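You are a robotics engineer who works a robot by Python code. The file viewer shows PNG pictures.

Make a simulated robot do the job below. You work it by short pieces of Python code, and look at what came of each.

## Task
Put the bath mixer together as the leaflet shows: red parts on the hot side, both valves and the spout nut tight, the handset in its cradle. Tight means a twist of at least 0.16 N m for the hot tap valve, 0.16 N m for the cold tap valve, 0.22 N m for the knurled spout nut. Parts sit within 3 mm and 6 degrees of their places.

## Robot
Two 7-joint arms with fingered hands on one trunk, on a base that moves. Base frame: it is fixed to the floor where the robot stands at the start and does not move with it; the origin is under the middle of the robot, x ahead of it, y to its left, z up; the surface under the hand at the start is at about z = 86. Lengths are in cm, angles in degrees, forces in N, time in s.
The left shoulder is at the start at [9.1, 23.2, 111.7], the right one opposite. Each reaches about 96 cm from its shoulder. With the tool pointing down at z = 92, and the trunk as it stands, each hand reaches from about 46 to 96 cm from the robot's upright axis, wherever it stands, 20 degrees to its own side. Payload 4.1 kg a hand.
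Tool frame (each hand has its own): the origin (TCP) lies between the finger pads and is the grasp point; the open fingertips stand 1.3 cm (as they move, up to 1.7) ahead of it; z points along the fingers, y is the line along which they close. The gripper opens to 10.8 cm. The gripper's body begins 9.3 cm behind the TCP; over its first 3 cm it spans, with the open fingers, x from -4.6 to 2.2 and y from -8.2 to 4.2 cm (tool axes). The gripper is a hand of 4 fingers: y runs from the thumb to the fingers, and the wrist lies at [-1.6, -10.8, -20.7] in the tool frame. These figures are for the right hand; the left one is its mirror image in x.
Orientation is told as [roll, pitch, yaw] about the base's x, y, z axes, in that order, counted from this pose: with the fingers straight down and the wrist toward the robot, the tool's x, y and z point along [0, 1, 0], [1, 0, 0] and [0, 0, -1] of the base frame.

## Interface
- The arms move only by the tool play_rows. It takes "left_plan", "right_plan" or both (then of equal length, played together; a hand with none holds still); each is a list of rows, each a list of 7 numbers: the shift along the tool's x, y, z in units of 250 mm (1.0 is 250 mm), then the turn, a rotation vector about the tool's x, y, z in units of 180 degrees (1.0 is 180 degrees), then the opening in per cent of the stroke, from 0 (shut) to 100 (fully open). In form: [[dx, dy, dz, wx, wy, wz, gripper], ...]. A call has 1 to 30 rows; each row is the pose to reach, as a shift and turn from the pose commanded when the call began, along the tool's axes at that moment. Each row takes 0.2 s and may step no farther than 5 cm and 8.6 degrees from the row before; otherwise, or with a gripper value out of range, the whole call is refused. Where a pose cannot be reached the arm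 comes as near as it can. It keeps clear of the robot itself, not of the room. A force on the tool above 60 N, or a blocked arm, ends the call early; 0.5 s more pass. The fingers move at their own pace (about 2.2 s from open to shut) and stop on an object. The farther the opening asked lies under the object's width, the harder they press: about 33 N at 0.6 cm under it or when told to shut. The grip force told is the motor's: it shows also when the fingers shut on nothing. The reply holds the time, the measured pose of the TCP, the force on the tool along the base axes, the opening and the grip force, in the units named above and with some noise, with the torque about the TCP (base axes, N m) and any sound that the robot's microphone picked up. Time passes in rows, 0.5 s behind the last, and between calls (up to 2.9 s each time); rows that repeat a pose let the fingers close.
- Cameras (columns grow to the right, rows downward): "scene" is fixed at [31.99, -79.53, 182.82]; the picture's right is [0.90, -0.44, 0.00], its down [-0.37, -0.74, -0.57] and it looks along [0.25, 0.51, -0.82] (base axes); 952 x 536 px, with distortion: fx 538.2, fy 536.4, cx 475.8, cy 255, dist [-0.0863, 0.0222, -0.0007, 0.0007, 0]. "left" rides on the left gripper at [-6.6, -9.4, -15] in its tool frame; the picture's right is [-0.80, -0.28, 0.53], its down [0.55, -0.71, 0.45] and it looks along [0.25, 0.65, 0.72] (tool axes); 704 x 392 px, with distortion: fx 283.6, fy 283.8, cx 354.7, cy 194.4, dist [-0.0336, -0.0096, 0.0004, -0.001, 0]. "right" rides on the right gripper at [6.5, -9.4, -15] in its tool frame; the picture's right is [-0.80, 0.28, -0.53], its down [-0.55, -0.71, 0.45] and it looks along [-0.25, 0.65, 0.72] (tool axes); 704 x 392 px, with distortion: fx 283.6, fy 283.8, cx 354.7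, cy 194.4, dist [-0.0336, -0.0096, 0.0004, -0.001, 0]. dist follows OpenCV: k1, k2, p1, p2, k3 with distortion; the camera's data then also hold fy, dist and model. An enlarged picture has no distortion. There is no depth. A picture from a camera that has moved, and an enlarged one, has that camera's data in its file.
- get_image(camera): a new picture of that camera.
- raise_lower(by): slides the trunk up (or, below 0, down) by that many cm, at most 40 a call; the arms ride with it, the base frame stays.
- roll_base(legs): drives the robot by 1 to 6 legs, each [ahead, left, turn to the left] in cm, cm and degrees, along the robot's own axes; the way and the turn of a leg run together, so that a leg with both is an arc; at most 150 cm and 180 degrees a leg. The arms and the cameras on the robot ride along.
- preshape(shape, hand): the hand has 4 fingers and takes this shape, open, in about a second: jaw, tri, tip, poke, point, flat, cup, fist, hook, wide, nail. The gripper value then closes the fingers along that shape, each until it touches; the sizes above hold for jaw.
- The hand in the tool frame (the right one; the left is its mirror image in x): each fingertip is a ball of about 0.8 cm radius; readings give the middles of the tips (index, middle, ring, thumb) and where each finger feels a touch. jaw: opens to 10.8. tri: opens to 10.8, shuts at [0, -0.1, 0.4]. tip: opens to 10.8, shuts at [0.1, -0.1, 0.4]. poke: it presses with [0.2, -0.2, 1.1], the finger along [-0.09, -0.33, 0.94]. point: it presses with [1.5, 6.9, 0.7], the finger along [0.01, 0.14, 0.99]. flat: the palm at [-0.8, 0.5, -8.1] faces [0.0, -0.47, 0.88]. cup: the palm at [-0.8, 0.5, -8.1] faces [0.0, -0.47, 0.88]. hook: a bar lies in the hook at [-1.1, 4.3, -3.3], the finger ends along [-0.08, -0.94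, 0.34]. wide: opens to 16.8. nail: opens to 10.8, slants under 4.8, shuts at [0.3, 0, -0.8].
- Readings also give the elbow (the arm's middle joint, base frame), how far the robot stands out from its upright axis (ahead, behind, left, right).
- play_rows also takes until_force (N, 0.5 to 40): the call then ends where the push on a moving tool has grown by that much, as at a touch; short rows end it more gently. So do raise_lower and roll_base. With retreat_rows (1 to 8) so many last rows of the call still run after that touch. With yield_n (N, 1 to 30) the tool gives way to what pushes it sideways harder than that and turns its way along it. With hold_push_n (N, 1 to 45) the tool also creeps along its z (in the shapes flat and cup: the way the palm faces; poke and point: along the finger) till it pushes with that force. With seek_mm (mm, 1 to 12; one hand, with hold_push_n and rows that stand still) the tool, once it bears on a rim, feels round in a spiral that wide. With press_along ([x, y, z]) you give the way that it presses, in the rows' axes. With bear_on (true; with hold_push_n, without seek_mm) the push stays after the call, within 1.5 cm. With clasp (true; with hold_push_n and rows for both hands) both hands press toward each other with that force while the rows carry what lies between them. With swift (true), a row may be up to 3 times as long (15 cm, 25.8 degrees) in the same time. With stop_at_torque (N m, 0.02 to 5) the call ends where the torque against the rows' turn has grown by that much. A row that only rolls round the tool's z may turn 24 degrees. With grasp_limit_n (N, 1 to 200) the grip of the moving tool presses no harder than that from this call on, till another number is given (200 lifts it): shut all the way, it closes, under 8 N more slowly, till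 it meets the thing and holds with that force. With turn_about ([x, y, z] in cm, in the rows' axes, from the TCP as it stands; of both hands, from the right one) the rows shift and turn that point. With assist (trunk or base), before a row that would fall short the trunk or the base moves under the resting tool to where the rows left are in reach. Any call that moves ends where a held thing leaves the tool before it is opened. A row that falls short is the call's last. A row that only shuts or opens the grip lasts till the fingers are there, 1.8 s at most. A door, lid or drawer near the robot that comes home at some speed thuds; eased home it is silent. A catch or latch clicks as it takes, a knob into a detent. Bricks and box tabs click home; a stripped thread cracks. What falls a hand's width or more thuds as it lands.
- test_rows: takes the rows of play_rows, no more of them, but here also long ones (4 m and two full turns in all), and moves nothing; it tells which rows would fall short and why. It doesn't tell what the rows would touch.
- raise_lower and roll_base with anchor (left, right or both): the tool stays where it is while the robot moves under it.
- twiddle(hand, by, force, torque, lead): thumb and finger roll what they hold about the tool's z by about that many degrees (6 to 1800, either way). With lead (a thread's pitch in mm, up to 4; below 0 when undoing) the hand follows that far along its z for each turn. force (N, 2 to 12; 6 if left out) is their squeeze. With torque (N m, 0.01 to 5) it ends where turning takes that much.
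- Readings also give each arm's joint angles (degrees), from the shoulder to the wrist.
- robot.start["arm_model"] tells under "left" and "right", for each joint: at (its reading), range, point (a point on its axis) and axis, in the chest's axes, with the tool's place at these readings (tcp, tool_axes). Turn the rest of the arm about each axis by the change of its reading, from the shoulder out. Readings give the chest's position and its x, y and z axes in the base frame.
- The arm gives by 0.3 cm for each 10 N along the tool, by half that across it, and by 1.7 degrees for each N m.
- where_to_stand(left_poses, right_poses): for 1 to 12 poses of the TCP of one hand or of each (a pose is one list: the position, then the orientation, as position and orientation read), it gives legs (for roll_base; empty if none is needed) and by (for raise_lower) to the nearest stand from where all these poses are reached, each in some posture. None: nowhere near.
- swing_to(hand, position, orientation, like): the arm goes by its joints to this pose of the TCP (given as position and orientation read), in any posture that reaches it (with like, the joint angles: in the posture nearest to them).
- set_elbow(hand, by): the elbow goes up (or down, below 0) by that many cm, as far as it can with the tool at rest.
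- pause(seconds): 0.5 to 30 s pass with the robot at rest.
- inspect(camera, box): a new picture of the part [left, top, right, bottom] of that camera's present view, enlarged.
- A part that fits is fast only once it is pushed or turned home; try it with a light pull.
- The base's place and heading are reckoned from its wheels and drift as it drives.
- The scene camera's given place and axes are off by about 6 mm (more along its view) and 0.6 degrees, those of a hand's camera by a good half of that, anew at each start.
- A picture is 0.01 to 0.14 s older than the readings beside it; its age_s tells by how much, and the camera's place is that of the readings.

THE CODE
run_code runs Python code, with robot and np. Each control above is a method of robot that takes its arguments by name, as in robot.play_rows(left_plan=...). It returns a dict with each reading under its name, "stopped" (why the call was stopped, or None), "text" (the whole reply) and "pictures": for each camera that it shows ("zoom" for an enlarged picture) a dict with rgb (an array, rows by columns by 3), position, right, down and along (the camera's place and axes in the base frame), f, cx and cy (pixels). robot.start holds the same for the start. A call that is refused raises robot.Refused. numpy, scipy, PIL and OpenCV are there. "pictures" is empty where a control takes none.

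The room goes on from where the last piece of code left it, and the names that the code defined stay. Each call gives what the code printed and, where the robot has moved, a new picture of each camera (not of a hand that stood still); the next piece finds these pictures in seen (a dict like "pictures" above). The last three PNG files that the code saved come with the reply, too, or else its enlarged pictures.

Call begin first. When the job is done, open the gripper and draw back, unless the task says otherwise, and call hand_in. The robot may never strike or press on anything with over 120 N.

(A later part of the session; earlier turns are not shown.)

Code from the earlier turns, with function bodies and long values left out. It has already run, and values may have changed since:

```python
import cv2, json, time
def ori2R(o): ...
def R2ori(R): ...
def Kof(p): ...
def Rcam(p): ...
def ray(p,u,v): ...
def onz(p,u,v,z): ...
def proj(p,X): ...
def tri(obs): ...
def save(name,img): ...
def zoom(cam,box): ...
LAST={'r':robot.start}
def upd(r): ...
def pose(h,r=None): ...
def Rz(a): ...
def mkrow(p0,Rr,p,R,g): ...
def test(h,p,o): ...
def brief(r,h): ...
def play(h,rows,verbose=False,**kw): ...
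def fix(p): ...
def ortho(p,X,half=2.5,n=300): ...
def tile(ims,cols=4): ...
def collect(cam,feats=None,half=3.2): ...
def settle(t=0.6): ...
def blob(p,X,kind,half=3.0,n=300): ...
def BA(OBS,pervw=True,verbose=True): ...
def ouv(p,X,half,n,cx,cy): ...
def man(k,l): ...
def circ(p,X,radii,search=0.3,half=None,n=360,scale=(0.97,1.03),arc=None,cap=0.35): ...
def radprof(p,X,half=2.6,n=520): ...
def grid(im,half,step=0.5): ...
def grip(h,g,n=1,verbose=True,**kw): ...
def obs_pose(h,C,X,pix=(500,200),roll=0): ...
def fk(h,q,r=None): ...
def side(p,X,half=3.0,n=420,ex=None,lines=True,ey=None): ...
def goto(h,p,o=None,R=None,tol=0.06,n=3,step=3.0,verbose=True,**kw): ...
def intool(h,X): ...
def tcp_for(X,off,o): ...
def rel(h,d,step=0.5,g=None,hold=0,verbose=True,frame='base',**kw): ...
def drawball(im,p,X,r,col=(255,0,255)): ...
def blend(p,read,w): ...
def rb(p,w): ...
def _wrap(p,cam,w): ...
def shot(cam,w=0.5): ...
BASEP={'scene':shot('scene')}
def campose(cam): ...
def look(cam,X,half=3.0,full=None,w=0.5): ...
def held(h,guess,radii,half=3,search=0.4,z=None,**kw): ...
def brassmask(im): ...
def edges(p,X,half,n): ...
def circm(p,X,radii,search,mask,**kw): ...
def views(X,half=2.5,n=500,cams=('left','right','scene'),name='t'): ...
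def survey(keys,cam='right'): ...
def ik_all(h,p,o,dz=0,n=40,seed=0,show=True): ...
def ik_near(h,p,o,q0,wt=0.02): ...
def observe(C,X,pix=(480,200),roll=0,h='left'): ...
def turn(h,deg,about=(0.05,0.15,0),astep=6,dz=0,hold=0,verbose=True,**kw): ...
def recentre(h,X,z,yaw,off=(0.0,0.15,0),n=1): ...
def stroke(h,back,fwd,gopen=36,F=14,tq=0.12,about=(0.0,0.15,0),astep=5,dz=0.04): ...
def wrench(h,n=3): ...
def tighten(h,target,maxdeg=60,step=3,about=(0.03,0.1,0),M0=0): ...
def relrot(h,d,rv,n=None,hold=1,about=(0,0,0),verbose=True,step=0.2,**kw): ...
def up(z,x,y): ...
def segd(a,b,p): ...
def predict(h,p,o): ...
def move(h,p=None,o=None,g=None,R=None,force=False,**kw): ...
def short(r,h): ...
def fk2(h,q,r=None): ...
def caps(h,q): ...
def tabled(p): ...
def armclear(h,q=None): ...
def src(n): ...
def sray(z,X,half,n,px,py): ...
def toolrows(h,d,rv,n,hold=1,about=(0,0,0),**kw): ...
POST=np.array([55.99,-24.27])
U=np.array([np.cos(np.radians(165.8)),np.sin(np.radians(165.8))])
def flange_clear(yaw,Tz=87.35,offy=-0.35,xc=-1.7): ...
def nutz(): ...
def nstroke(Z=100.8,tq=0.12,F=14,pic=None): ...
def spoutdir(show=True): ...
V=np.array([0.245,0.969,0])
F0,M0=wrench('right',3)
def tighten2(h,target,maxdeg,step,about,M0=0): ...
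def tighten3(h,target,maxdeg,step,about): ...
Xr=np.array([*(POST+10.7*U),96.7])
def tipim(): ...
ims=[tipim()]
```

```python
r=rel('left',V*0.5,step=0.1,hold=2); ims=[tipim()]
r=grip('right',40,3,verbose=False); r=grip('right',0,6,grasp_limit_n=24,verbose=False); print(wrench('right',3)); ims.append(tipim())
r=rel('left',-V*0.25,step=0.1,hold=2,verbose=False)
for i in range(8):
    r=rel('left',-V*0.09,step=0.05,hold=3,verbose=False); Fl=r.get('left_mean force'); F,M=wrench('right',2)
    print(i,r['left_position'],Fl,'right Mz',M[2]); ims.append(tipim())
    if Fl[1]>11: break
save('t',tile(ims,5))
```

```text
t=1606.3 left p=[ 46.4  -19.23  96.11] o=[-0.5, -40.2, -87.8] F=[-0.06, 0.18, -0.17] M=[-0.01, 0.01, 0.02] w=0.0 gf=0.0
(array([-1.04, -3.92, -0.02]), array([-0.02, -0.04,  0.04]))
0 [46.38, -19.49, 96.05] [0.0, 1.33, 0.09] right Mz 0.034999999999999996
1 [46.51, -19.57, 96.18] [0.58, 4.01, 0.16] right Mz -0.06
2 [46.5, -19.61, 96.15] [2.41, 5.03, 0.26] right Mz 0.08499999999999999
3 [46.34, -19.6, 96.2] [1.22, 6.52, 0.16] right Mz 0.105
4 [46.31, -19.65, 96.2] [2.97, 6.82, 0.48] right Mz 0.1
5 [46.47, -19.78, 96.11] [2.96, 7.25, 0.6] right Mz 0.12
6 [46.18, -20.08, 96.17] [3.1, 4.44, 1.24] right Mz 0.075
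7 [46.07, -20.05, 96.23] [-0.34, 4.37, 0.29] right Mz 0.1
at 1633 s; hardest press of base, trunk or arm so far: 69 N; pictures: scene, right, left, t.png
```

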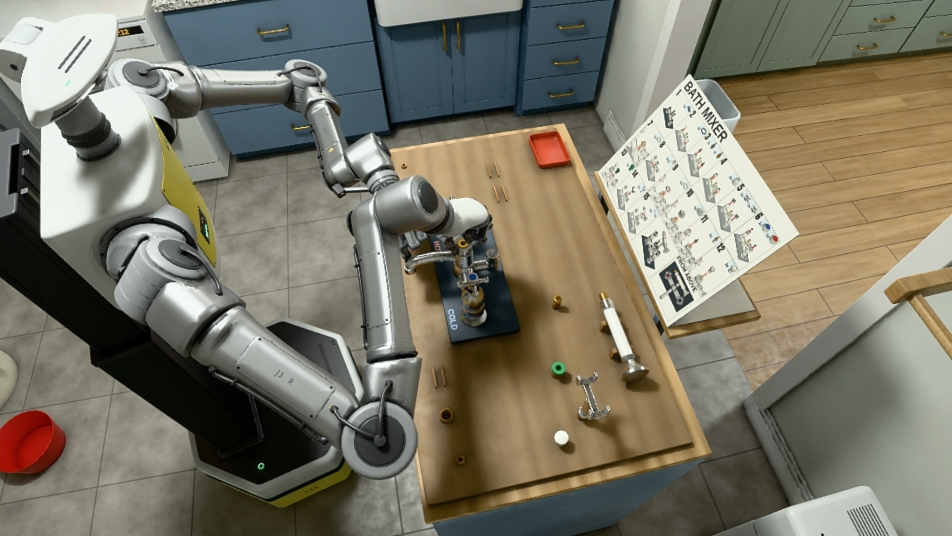

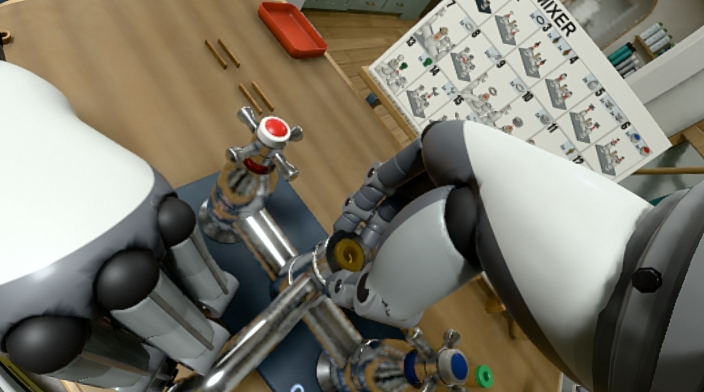

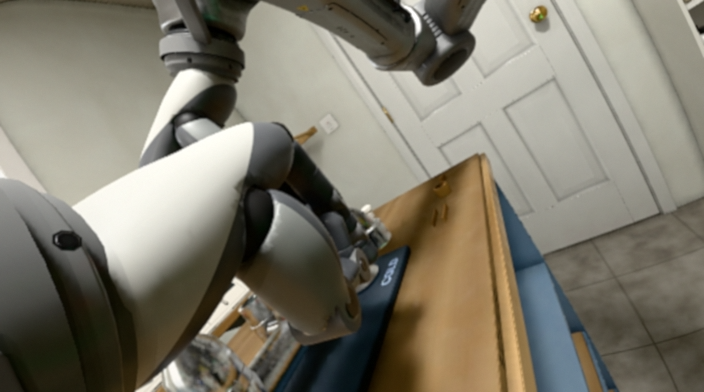

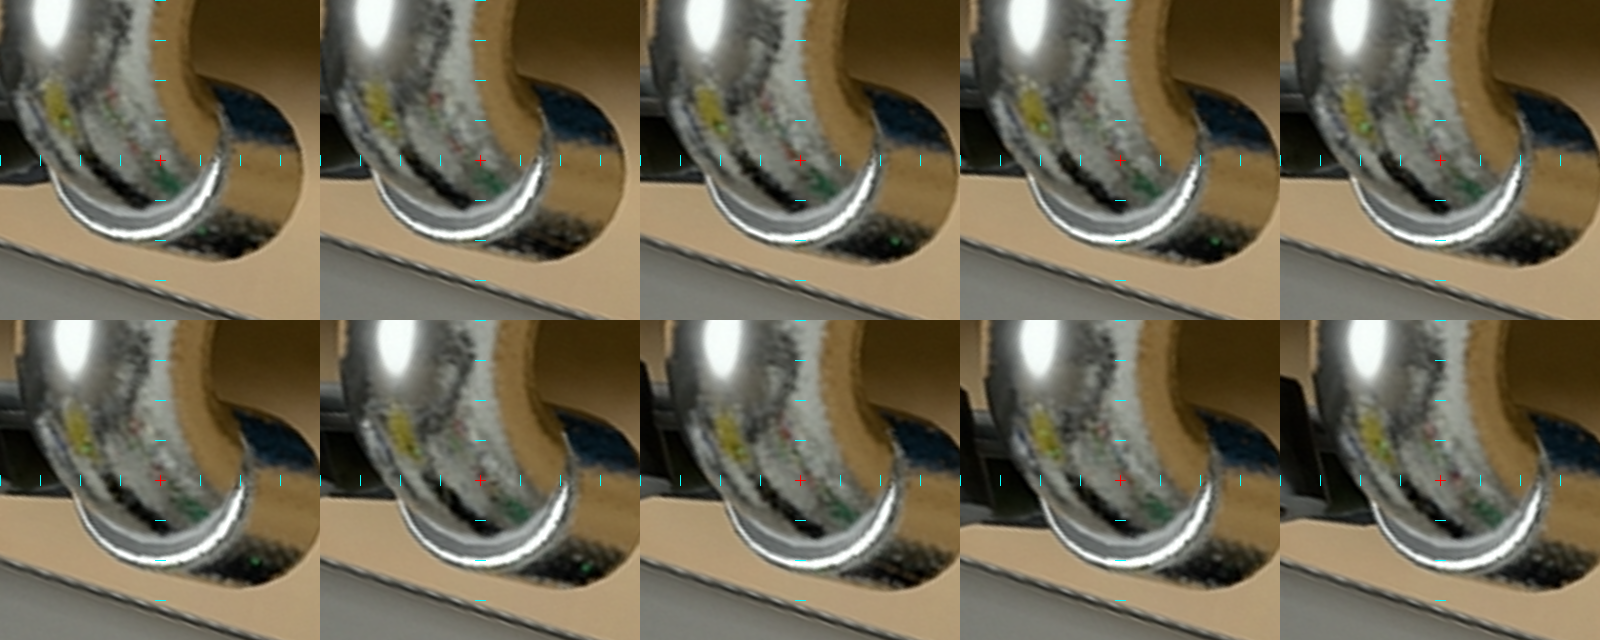

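```python
ims=[tipim()]
r=rel('left',V*1.2,step=0.1,hold=2); ims.append(tipim()); print(wrench('right',3))
r=grip('right',42,4,verbose=False); ims.append(tipim())
z=look('left',[55.99,-24.27,98],4)
save('t',tile(ims,3))
```

```text
t=1636.2 left p=[ 46.54 -19.13  96.06] o=[-0.5, -40.1, -87.6] F=[-0.22, 0.23, 0.4] M=[-0.02, -0.02, 0.01] w=0.0 gf=0.1
(array([ 0.26, -3.38,  0.16]), array([-0.02, -0.11,  0.09]))
at 1640 s; hardest press of base, trunk or arm so far: 69 N; pictures: scene, right, left, t.png
```

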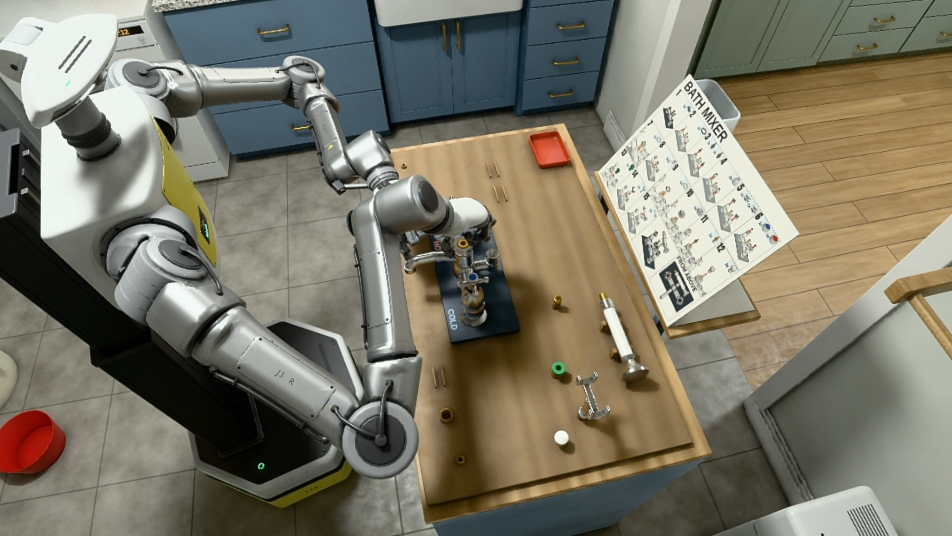

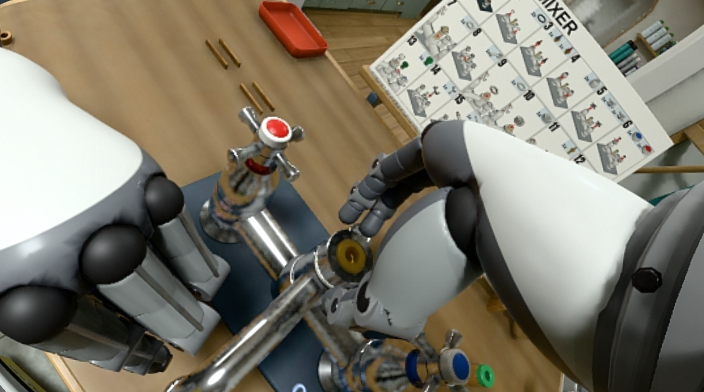

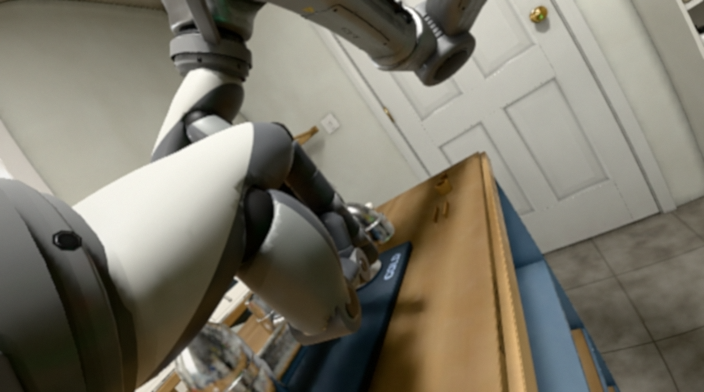

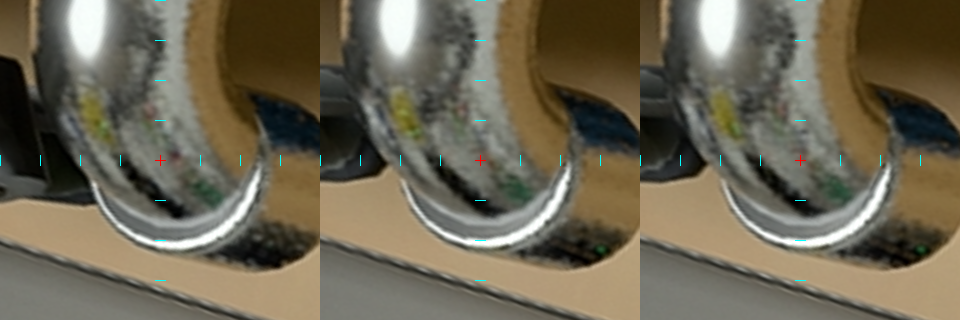

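```python
r=turn('right',-45,(0.02,0.03,0),astep=6,hold=1,until_force=5,verbose=False)
r=recentre('right',[55.99,-24.27],100.58,56,off=(0.02,0.03,0),n=1)
r=rel('left',-V*0.5+np.array([0.1,0,0]),step=0.1,until_force=1.5,hold=1)
if not r['stopped']: r=rel('left',-V*0.4,step=0.04,until_force=1.5,hold=1)
r=grip('right',0,7,grasp_limit_n=30)
mz=tighten3('right',0.35,8,1,(0.02,0.03,0))
save('t',tipim())
```

```text
t=1645.0 left p=[ 46.56 -19.61  96.1 ] o=[-0.5, -40.2, -87.7] F=[-0.3, 0.7, 0.3] M=[-0.01, 0.01, 0.02] w=0.0 gf=0.1
t=1647.9 left p=[ 46.45 -19.84  96.11] o=[-0.5, -40.1, -87.6] F=[0.7, 1.9, -0.5] M=[0.01, -0.04, 0.0] w=0.0 gf=0.0 STOP:stopped in row 11 (left hand): the force on the tool changed by as much as was asked; the commanded pose now lies on the row's line, as far along as the tool got | left_touch: [[-0.44, 0.43, 1.07], -, -, -]
t=1650.8 right p=[ 55.85 -24.31 100.61] o=[-0.1, 0.0, 56.4] F=[-0.55, -0.49, -0.07] M=[0.01, 0.01, 0.03] w=2.46 gf=29.7 | right joints allow a turn about the tool's z of: [140.0, -190.0] | hardest press of base, trunk or arm so far: 69 N | stops so far: 1 | right_touch: [[0.67, 1.62, 0.39], [-0.88, 1.64, 0.39], -, [-0.09, -1.66, 0.19]] [[0.92, 1.93, 0.41], [-1.11, 1.85, 0.34], [-2.82, -0.49, -7.19], [-0.08, -2.27, 0.21]]
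1deg yaw=55.5 Mz=0.11,0.090 F=[-1.23  0.65  0.01] w=2.42 left F=[0.14, 3.33, -0.28] []
2deg yaw=54.8 Mz=0.14,0.120 F=[ 0.46 -2.58  0.41] w=2.43 left F=[0.57, 1.29, 0.09] []
3deg yaw=53.5 Mz=-0.04,0.045 F=[ 0.26 -2.85  0.11] w=2.42 left F=[0.36, 1.51, -0.07] []
4deg yaw=52.8 Mz=0.14,0.155 F=[ 2.01 -1.54 -0.15] w=2.43 left F=[1.3, 3.36, -0.18] []
5deg yaw=51.5 Mz=0.18,0.175 F=[ 3.09 -0.94  0.4 ] w=2.46 left F=[0.26, 3.02, -0.14] []
6deg yaw=51.0 Mz=0.23,0.215 F=[ 2.94 -0.87  0.66] w=2.46 left F=[0.88, 2.35, 0.55] []
7deg yaw=49.8 Mz=0.29,0.215 F=[ 1.07 -2.25  0.77] w=2.45 left F=[0.22, 0.52, -0.17] []
8deg yaw=48.9 Mz=0.33,0.345 F=[ 2.08 -1.81  0.83] w=2.46 left F=[0.95, 2.48, 0.29] []
at 1666 s; hardest press of base, trunk or arm so far: 69 N; pictures: scene, right, left, t.png
```

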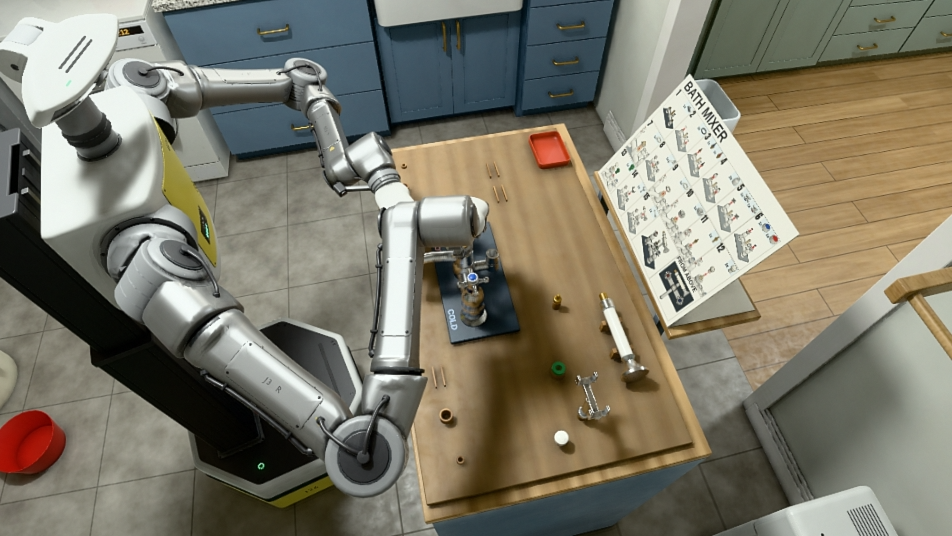

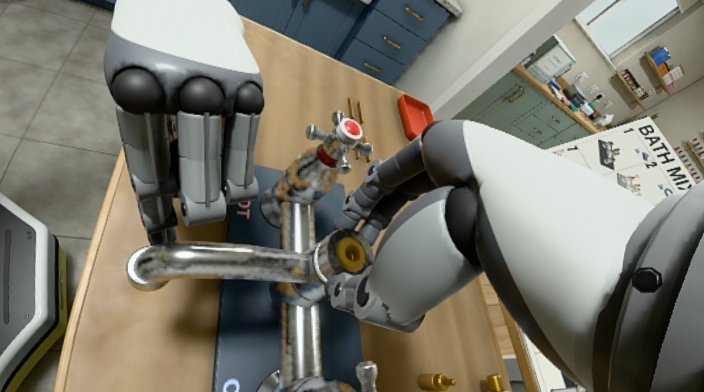

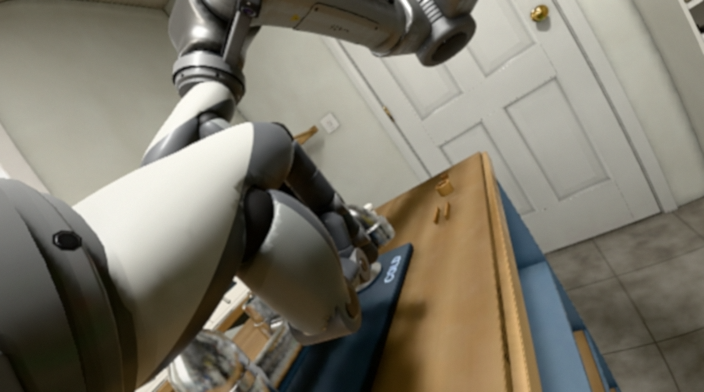

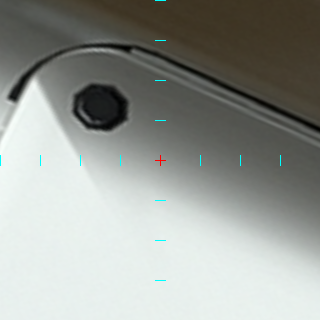

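```python
r=turn('right',-8,(0.02,0.03,0),astep=2,hold=1,verbose=False)
r=grip('right',46,5,verbose=False); r=rel('right',[0,0,3.0],step=0.5,hold=1,verbose=False); settle(1.0)
Xn=np.array([55.99,-24.27,100.8])
def polar(cam='right',X=Xn):
    z=look(cam,X,2.4); c=circ(z,X,[1.13,1.78],0.3); im=ortho(z,c['X'],2.2,660)
    pol=cv2.warpPolar(im,(330,1440),(329.5,329.5),330,cv2.WARP_POLAR_LINEAR+cv2.INTER_LINEAR)
    return im,pol
def prot(p0,p1,r0=1.25,r1=1.92):
    def hp(p):
        g=cv2.cvtColor(p,cv2.COLOR_RGB2GRAY).astype(np.float32)[:,int(r0*150):int(r1*150)]
        g=cv2.GaussianBlur(g,(0,0),1.2)-cv2.GaussianBlur(g,(0,0),sigmaX=3,sigmaY=8); return np.clip(g,-8,8)
    a,b=hp(p0),hp(p1); cc=np.fft.irfft(np.fft.rfft(b,axis=0)*np.conj(np.fft.rfft(a,axis=0)),axis=0).sum(1)/np.sqrt((a*a).sum()*(b*b).sum())
    k=np.arange(-20,21); v=cc[k]; i=v.argmax(); return k[i]/4,round(float(v[i]),2),np.round(v[::4],2)
def tipoff(cam='right'):
    z=look(cam,Xr,3); c=circ(z,Xr,[1.13],0.7,arc=(10,170),scale=(1,1)); return round(float((c['X']-Xr)[:2]@V[:2]),2),c['im']
im0,p0=polar(); t0,ti0=tipoff(); print('tip',t0)
for i in range(5):
    r=rel('left',-V*0.1,step=0.05,hold=4,verbose=False); im1,p1=polar(); t1,ti1=tipoff()
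    print(r.get('left_mean force'),'tip',t1,'nut cw',prot(p0,p1)[:2])
    if r.get('left_mean force')[1]>9 or t1<t0-0.35: break
r=rel('left',V*0.6,step=0.1,hold=3,verbose=False); im1,p1=polar(); t1,ti1=tipoff(); print('released: tip',t1,'nut cw',prot(p0,p1))
save('t',tile([im0,im1],2)); save('t2',tile([ti0,ti1],2))
```

```text
tip -0.11
[1.35, 2.06, 0.08] tip -0.2 nut cw (np.float64(0.25), 0.34)
[0.82, 3.82, 0.14] tip -0.23 nut cw (np.float64(-0.75), 0.35)
[1.63, 5.53, 0.99] tip -0.28 nut cw (np.float64(-1.5), 0.32)
[2.12, 3.67, 0.34] tip -0.26 nut cw (np.float64(-0.75), 0.39)
[0.13, 2.01, 0.0] tip -0.26 nut cw (np.float64(-0.75), 0.35)
released: tip -0.27 nut cw (np.float64(-0.75), 0.37, array([0.11, 0.1 , 0.13, 0.22, 0.36, 0.32, 0.25, 0.12, 0.1 , 0.12, 0.12], dtype=float32))
at 1683 s; hardest press of base, trunk or arm so far: 69 N; pictures: scene, right, t.png, t2.png
```

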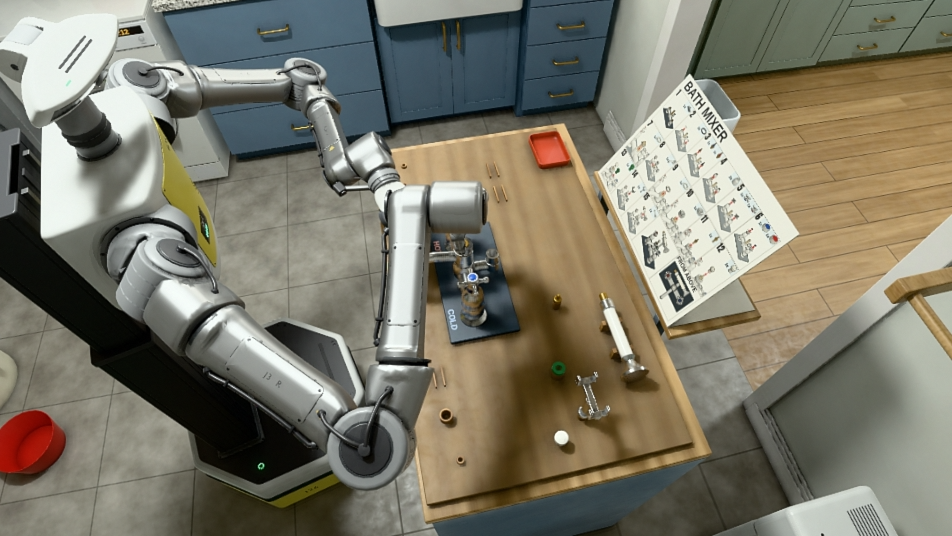

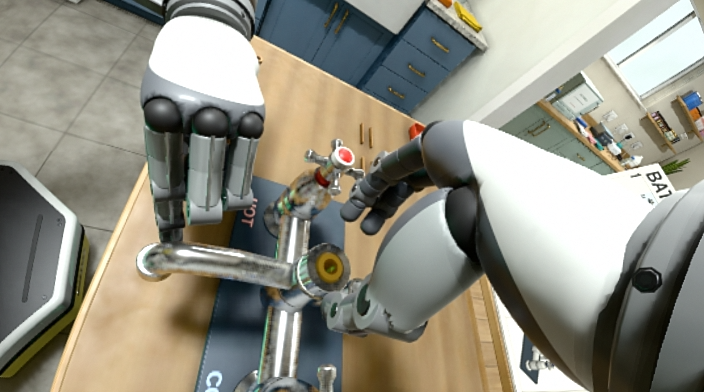

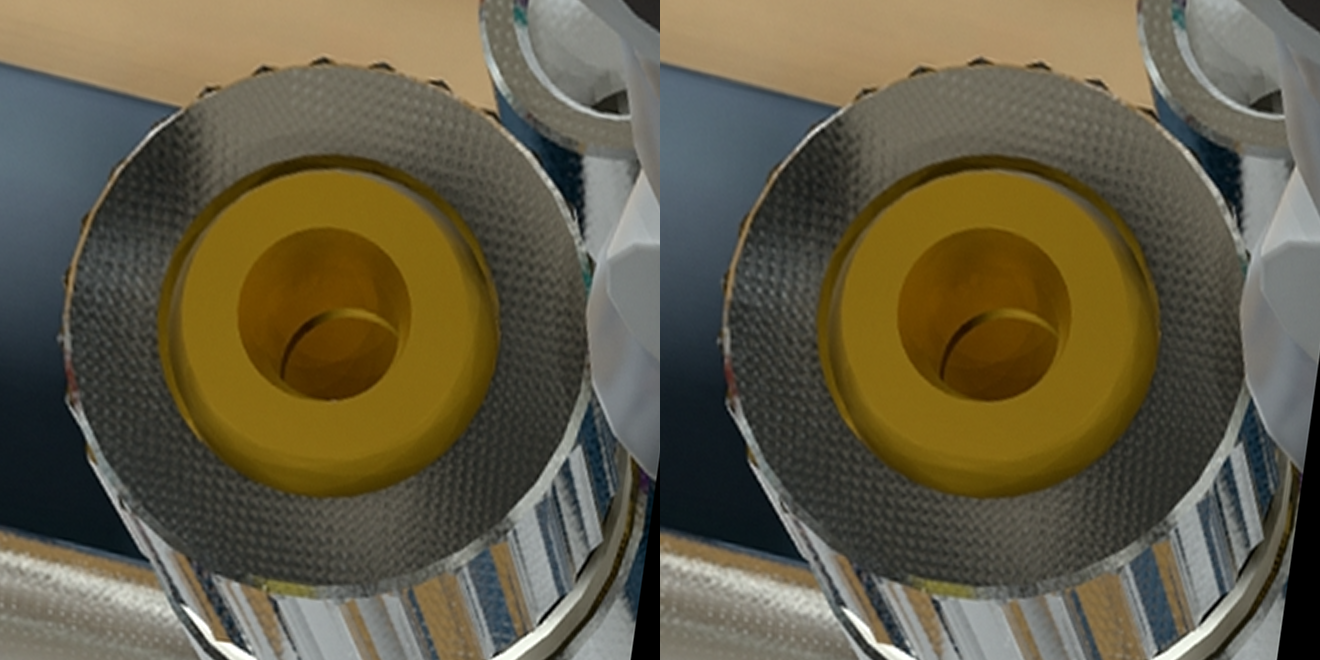

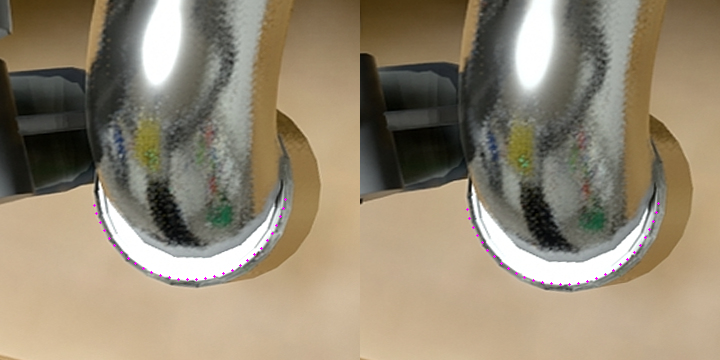

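```python
r=recentre('right',[55.99,-24.27],100.56,66,off=(0.02,0.03,0),n=1)
r=grip('right',0,7,grasp_limit_n=32)
LOG=[]
def tighten4(h,target,maxdeg,step,about):
    tot=0
    while tot<maxdeg:
        r=turn(h,step,about,astep=1.0,hold=3,verbose=False); tot+=step
        m=r[h+'_moment'][2]; r2=settle(0.5); m2=r2[h+'_moment'][2]; L=LAST['r']
        hd=[l for l in (r['text']+r2['text']).split('\n') if 'heard' in l]; LOG.append((L[h+'_orientation'][2],m,m2))
        print(f"{tot:.0f} yaw={L[h+'_orientation'][2]} Mz={m:.2f},{m2:.2f} F={L.get(h+'_mean force')} w={L[h+'_grip_width']} z={L[h+'_position'][2]} left F={L.get('left_mean force',L['left_force'])}",hd)
        if r['stopped'] or (m+m2)/2>target or hd: break
tighten4('right',0.58,40,4,(0.02,0.03,0))
im1,p1=polar(); t1,ti1=tipoff(); print(t1); save('t',tile([im1[::2,::2],ti1[:330,:330]],2))
```

```text
t=1688.3 right p=[ 56.16 -24.37 100.53] o=[0.0, 0.0, 66.3] F=[1.47, -0.76, 0.09] M=[-0.03, 0.02, 0.07] w=2.51 gf=32.0 | right joints allow a turn about the tool's z of: [150.0, -180.0] | hardest press of base, trunk or arm so far: 69 N | stops so far: 1 | right_touch: [[0.81, 1.56, 0.41], [-0.62, 1.53, 0.25], -, [0.08, -1.75, 0.14]] [[0.97, 1.99, 0.41], [-0.92, 1.9, 0.31], [-2.74, -0.46, -7.12], [-0.07, -2.3, 0.18]]
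4 yaw=62.5 Mz=0.20,0.22 F=[0.89, -2.54, 0.81] w=2.5 z=100.52 left F=[0.11, 0.16, 0.0] []
8 yaw=58.7 Mz=0.15,0.15 F=[-1.49, -2.41, 1.11] w=2.51 z=100.52 left F=[0.27, -0.11, 0.04] []
12 yaw=54.8 Mz=0.22,0.22 F=[-1.52, 0.54, 0.27] w=2.5 z=100.43 left F=[0.55, 0.96, 0.5] []
16 yaw=50.9 Mz=0.34,0.35 F=[-2.33, 0.48, -0.09] w=2.5 z=100.43 left F=[0.46, 3.23, -0.42] []
20 yaw=46.9 Mz=0.38,0.39 F=[-1.26, 1.15, -0.09] w=2.49 z=100.67 left F=[0.6, 3.32, 0.13] []
24 yaw=43.3 Mz=0.50,0.45 F=[-4.04, 1.88, 0.16] w=2.45 z=100.68 left F=[1.16, 2.99, 0.34] []
28 yaw=39.4 Mz=0.49,0.54 F=[-4.6, 3.93, 0.5] w=2.4 z=100.5 left F=[1.67, 2.82, 0.2] []
32 yaw=34.5 Mz=0.24,0.18 F=[-2.79, 2.01, 0.04] w=2.4 z=100.47 left F=[-0.36, 1.61, 0.22] []
36 yaw=30.2 Mz=0.03,0.18 F=[0.46, -0.77, 5.71] w=1.23 z=100.72 left F=[0.04, -0.13, -0.18] []
40 yaw=26.5 Mz=-0.09,0.21 F=[4.42, -2.1, 5.14] w=0.65 z=100.55 left F=[0.08, -0.44, -0.01] []
-0.48
at 1712 s; hardest press of base, trunk or arm so far: 69 N; pictures: scene, right, t.png
```

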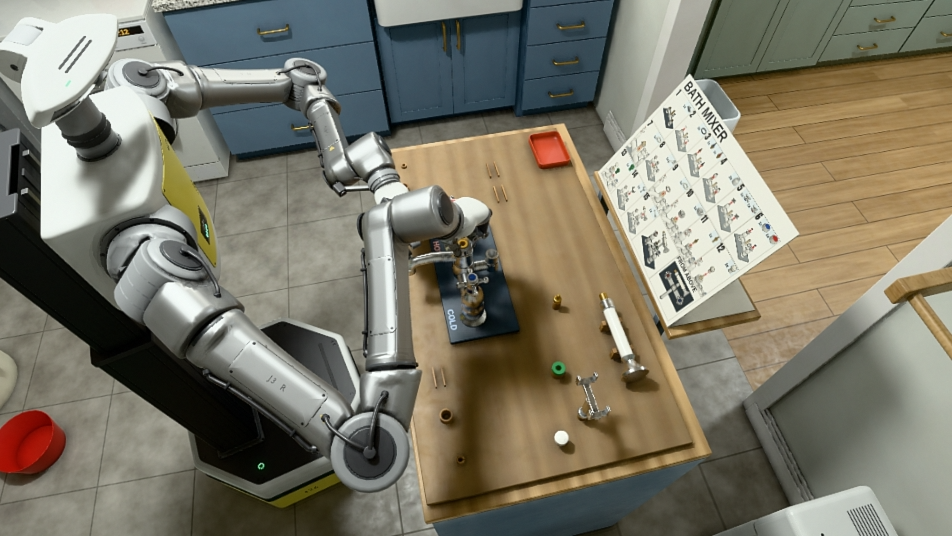

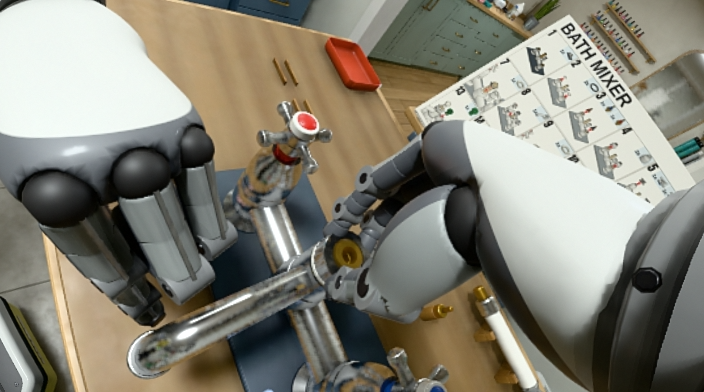

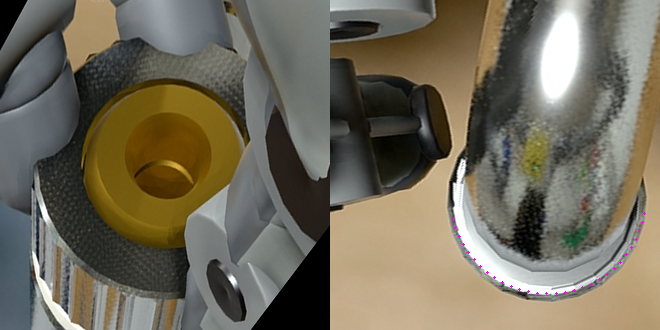

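```python
print(LAST['r']['text'])
r=grip('right',46,6); r=rel('right',[0,0,3.0],step=0.5,hold=1,verbose=False); settle(1.0)
im1,p1=polar(); t1,ti1=tipoff(); print(t1)
zs=views([55.99,-24.27,99.5],3,500,name='t2')
save('t',tile([im1[::2,::2],ti1[:330,:330]],2))
```

```text
time_s: 1712.4
left_position: [46.32, -19.81, 96.13]
left_orientation: [-0.5, -40.1, -87.7]
left_force: [-0.9, 0.0, -0.5]
left_mean force: [0.08, -0.44, -0.01]
left_moment: [0.02, -0.01, -0.03]
left_grip_width: 0.0
left_grip_force: 0.0
left_shape: poke
left_fingertips: [[-0.26, 0.15, 0.42], [1.01, -0.42, -5.1], [2.7, -0.78, -5.91], [-0.62, -0.32, -4.53]]
left_joint angles: [56.3, 31.0, -73.6, 118.5, 39.9, -17.5, 22.5]
left_elbow: [40.9, 35.69, 102.28]
right_position: [56.1, -24.25, 100.55]
right_orientation: [0.0, -0.2, 26.5]
right_force: [4.4, -0.8, 5.6]
right_mean force: [4.42, -2.1, 5.14]
right_moment: [0.29, -0.17, 0.21]
right_grip_width: 0.65
right_grip_force: 31.7
right_shape: tri
right_fingertips: [[1.43, 1.17, 0.51], [-0.87, 1.28, 0.44], [-2.74, -0.46, -7.12], [-0.08, -2.06, 0.42]]
right_touch: [[1.32, 1.11, 0.48], [-0.8, 1.2, 0.64], -, [-0.17, -1.91, 0.46]]
right_joint angles: [38.7, 66.0, -29.7, 135.4, 60.0, -78.9, 40.9]
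right_elbow: [26.87, -55.97, 109.54]
trunk travel left (down, up): [-69.6, 24.4]
robot x, y, heading: [-0.07, 0.1, 0.0]
stands out: [61.8, 28.9, 41.4, 63.7]
chest position: [0.48, -0.1, 118.8]
chest axes: [[1.0, 0.0001, -0.0038], [-0.0001, 1.0, 0.0013], [0.0038, -0.0013, 1.0]]
hardest press of base, trunk or arm so far: 69 N
stops so far: 1
t=1714.5 right p=[ 55.94 -24.31 100.46] o=[-0.2, 0.0, 26.4] F=[0.19, -0.23, 1.33] M=[0.03, -0.03, 0.0] w=4.94 gf=0.0 | right joints allow a turn about the tool's z of: [110.0, -220.0] | hardest press of base, trunk or arm so far: 69 N | stops so far: 1 [[0.93, 3.3, 0.46], [-0.9, 3.34, 0.4], [-2.71, -0.7, -6.05], [-0.27, -3.27, 0.28]]
-0.4
left right= [-0.79 -0.61] elev 5; right right= [-0.16 -0.99] elev 59; scene right= [ 0.92 -0.4 ] elev 54; 83px/cm
at 1717 s; hardest press of base, trunk or arm so far: 69 N; pictures: scene, right, t2.png, t.png
```

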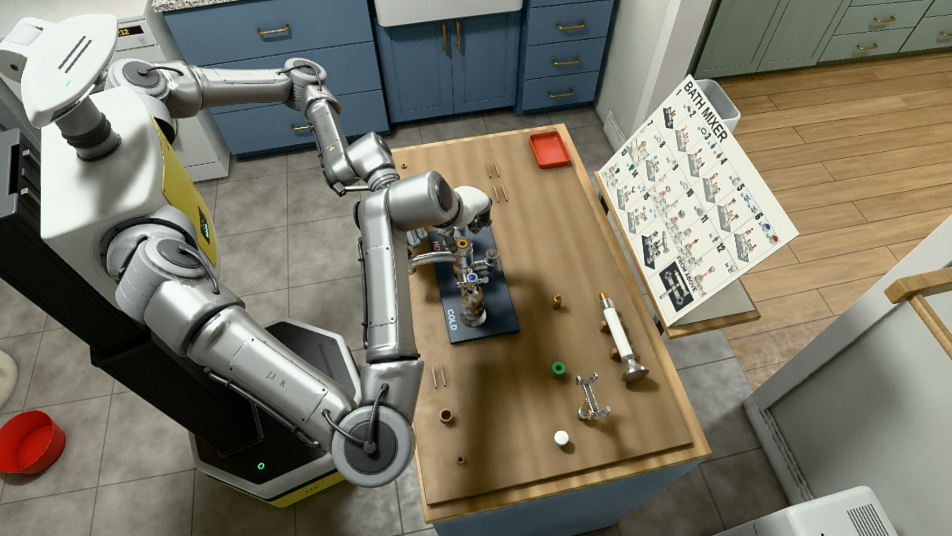

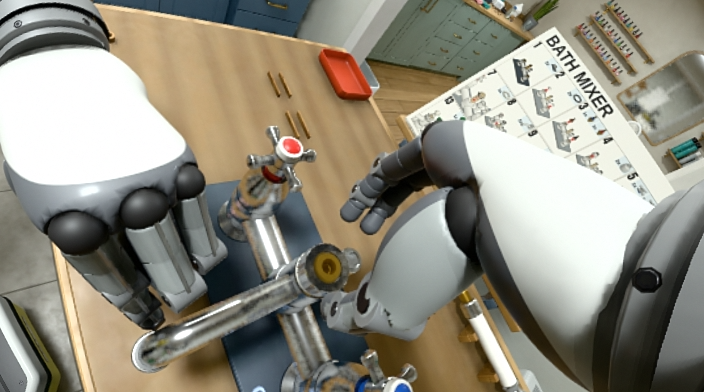

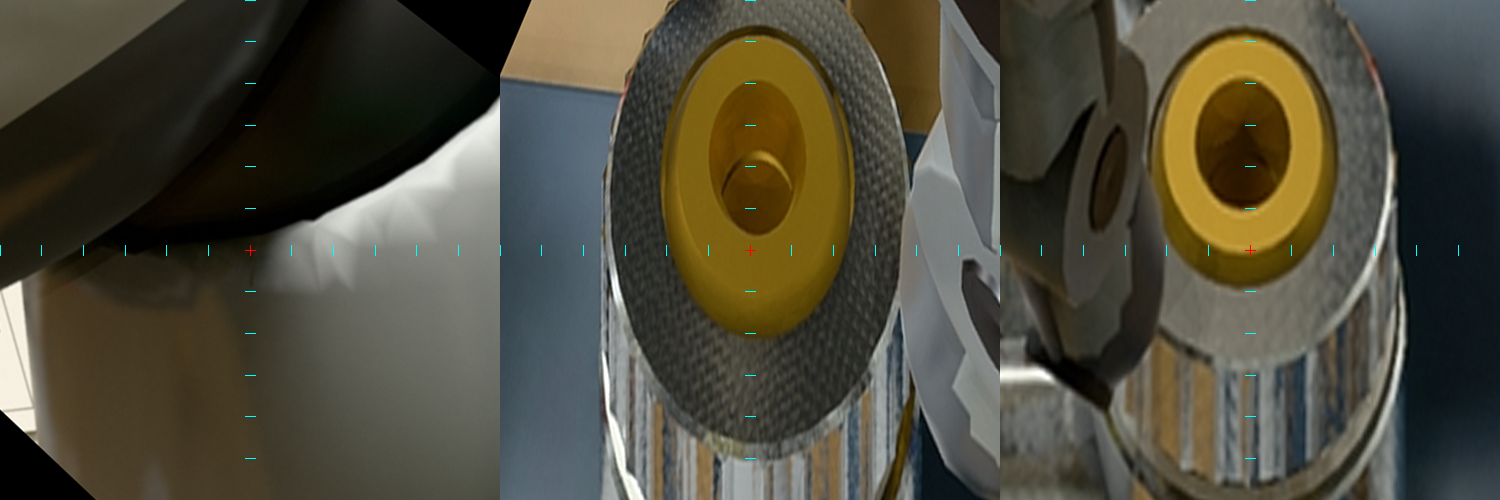

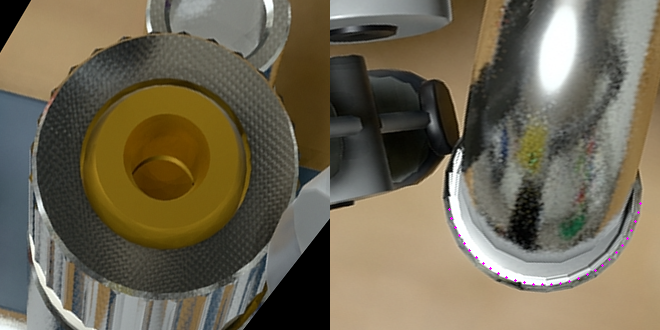

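```python
r=rel('left',V*2,step=0.5,verbose=False)
r=rel('right',[0,0,6],step=2,verbose=False)
r=move('right',[60,-45,112],[0,0,0],verbose=False); settle()
ps=shot('scene'); Xm=[56.5,-24.4,88.0]
zs=look('scene',Xm,15)
a=ortho(BASEP['scene'],Xm,16,800); b=ortho(ps,Xm,16,800)
ga,gb=[cv2.cvtColor(x,cv2.COLOR_RGB2GRAY) for x in (a,b)]
save('t',tile([np.dstack([ga,gb,gb]),ortho(zs,Xm,16,800)],2))
for nm,X,rad in (('hot',[58.2,-15.55,102.65],[0.75]),('cold',[53.77,-33.01,102.65],[0.75]),('post',[55.99,-24.27,100.85],[0.57,0.95]),('sock',[61.59,-25.7,95.79],[0.85,1.2])):
    z=look('scene',X,2.5); c=circ(z,X,rad,0.4,scale=(0.9,1.1)); print(nm,c['X'],c['s'])
```

```text
hot [ 58.13 -15.58 102.65] 0.9410000000000001
cold [ 53.67 -33.01 102.65] 0.9380000000000001
post [ 56.   -24.4  100.85] 1.0090000000000001
sock [ 62.01 -26.1   95.79] 1.0830000000000002
at 1722 s; hardest press of base, trunk or arm so far: 69 N; pictures: scene, right, left, t.png
```

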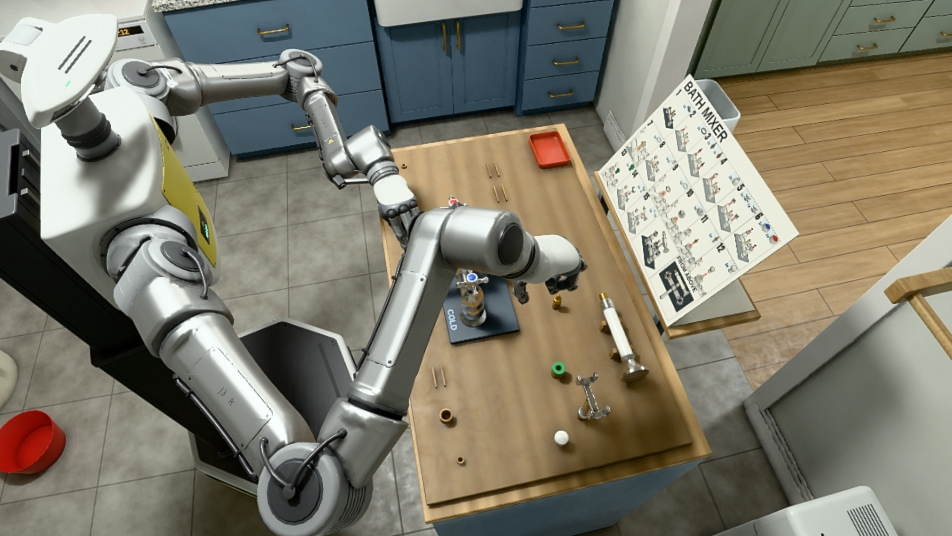

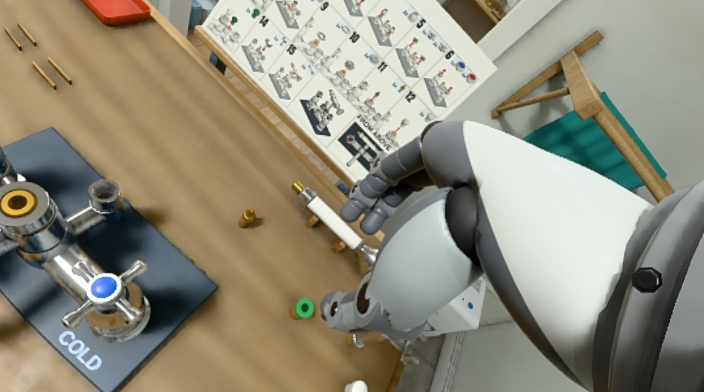

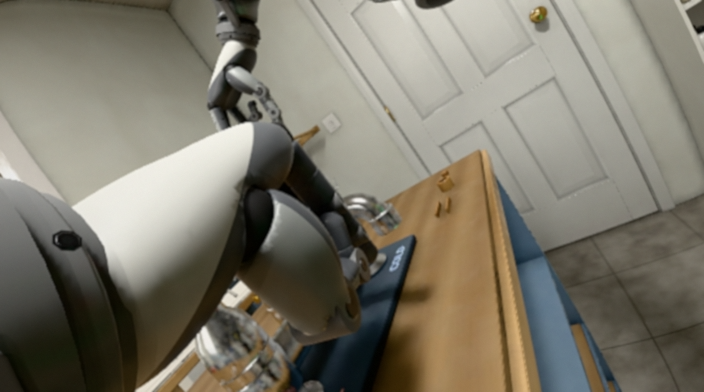

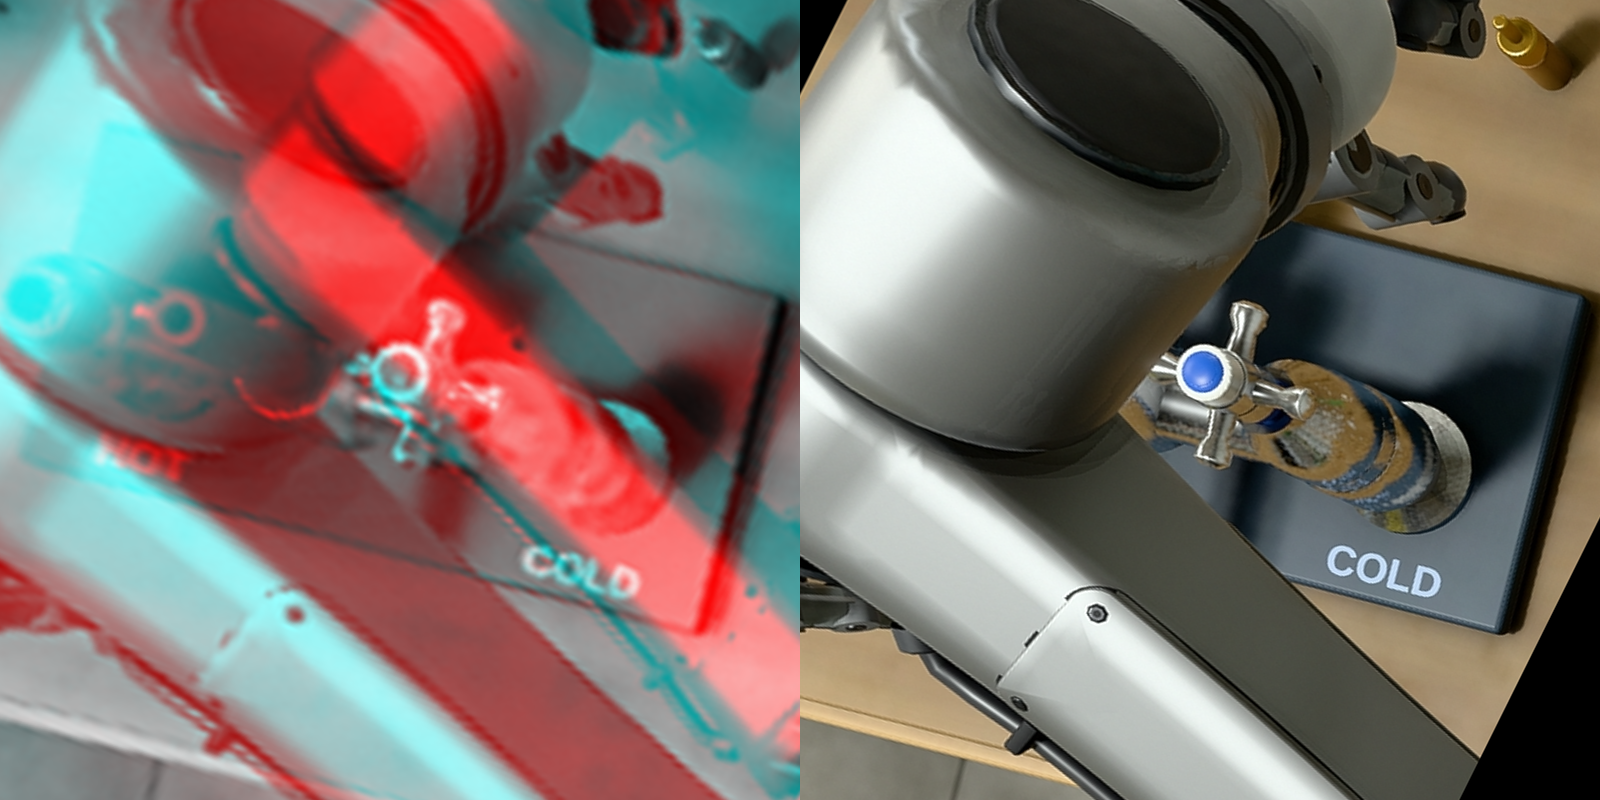

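```python
r=move('right',[62,-66,112],[0,0,0],verbose=False); settle()
def mixer():
    out={}; ims=[]
    for nm,X,rad in (('hot',[58.2,-15.55,102.65],[0.71]),('cold',[53.77,-33.01,102.65],[0.71]),('post',[55.99,-24.27,100.85],[0.57,0.95]),('sock',[61.59,-25.7,95.79],[0.85,1.2])):
        z=look('scene',X,2.5); c=circ(z,X,rad,0.35,scale=(0.95,1.05)); print(nm,c['X'],round(c['s'],2),end='; '); out[nm]=c['X']; ims.append(c['im'])
    d=out['hot']-out['cold']; print('axis',np.degrees(np.arctan2(d[1],d[0]))); return out,ims
out,ims=mixer(); t1,ti1=tipoff('scene'); print(t1)
save('t',tile(ims+[ti1],5))
```

```text
hot [ 58.12 -15.56 102.65] 0.98; cold [ 53.66 -33.01 102.65] 0.99; post [ 55.89 -24.29 100.85] 1.01; sock [ 61.5  -25.8   95.79] 1.04; axis 75.67360181348019
-0.16
at 1725 s; hardest press of base, trunk or arm so far: 69 N; pictures: scene, right, t.png
```

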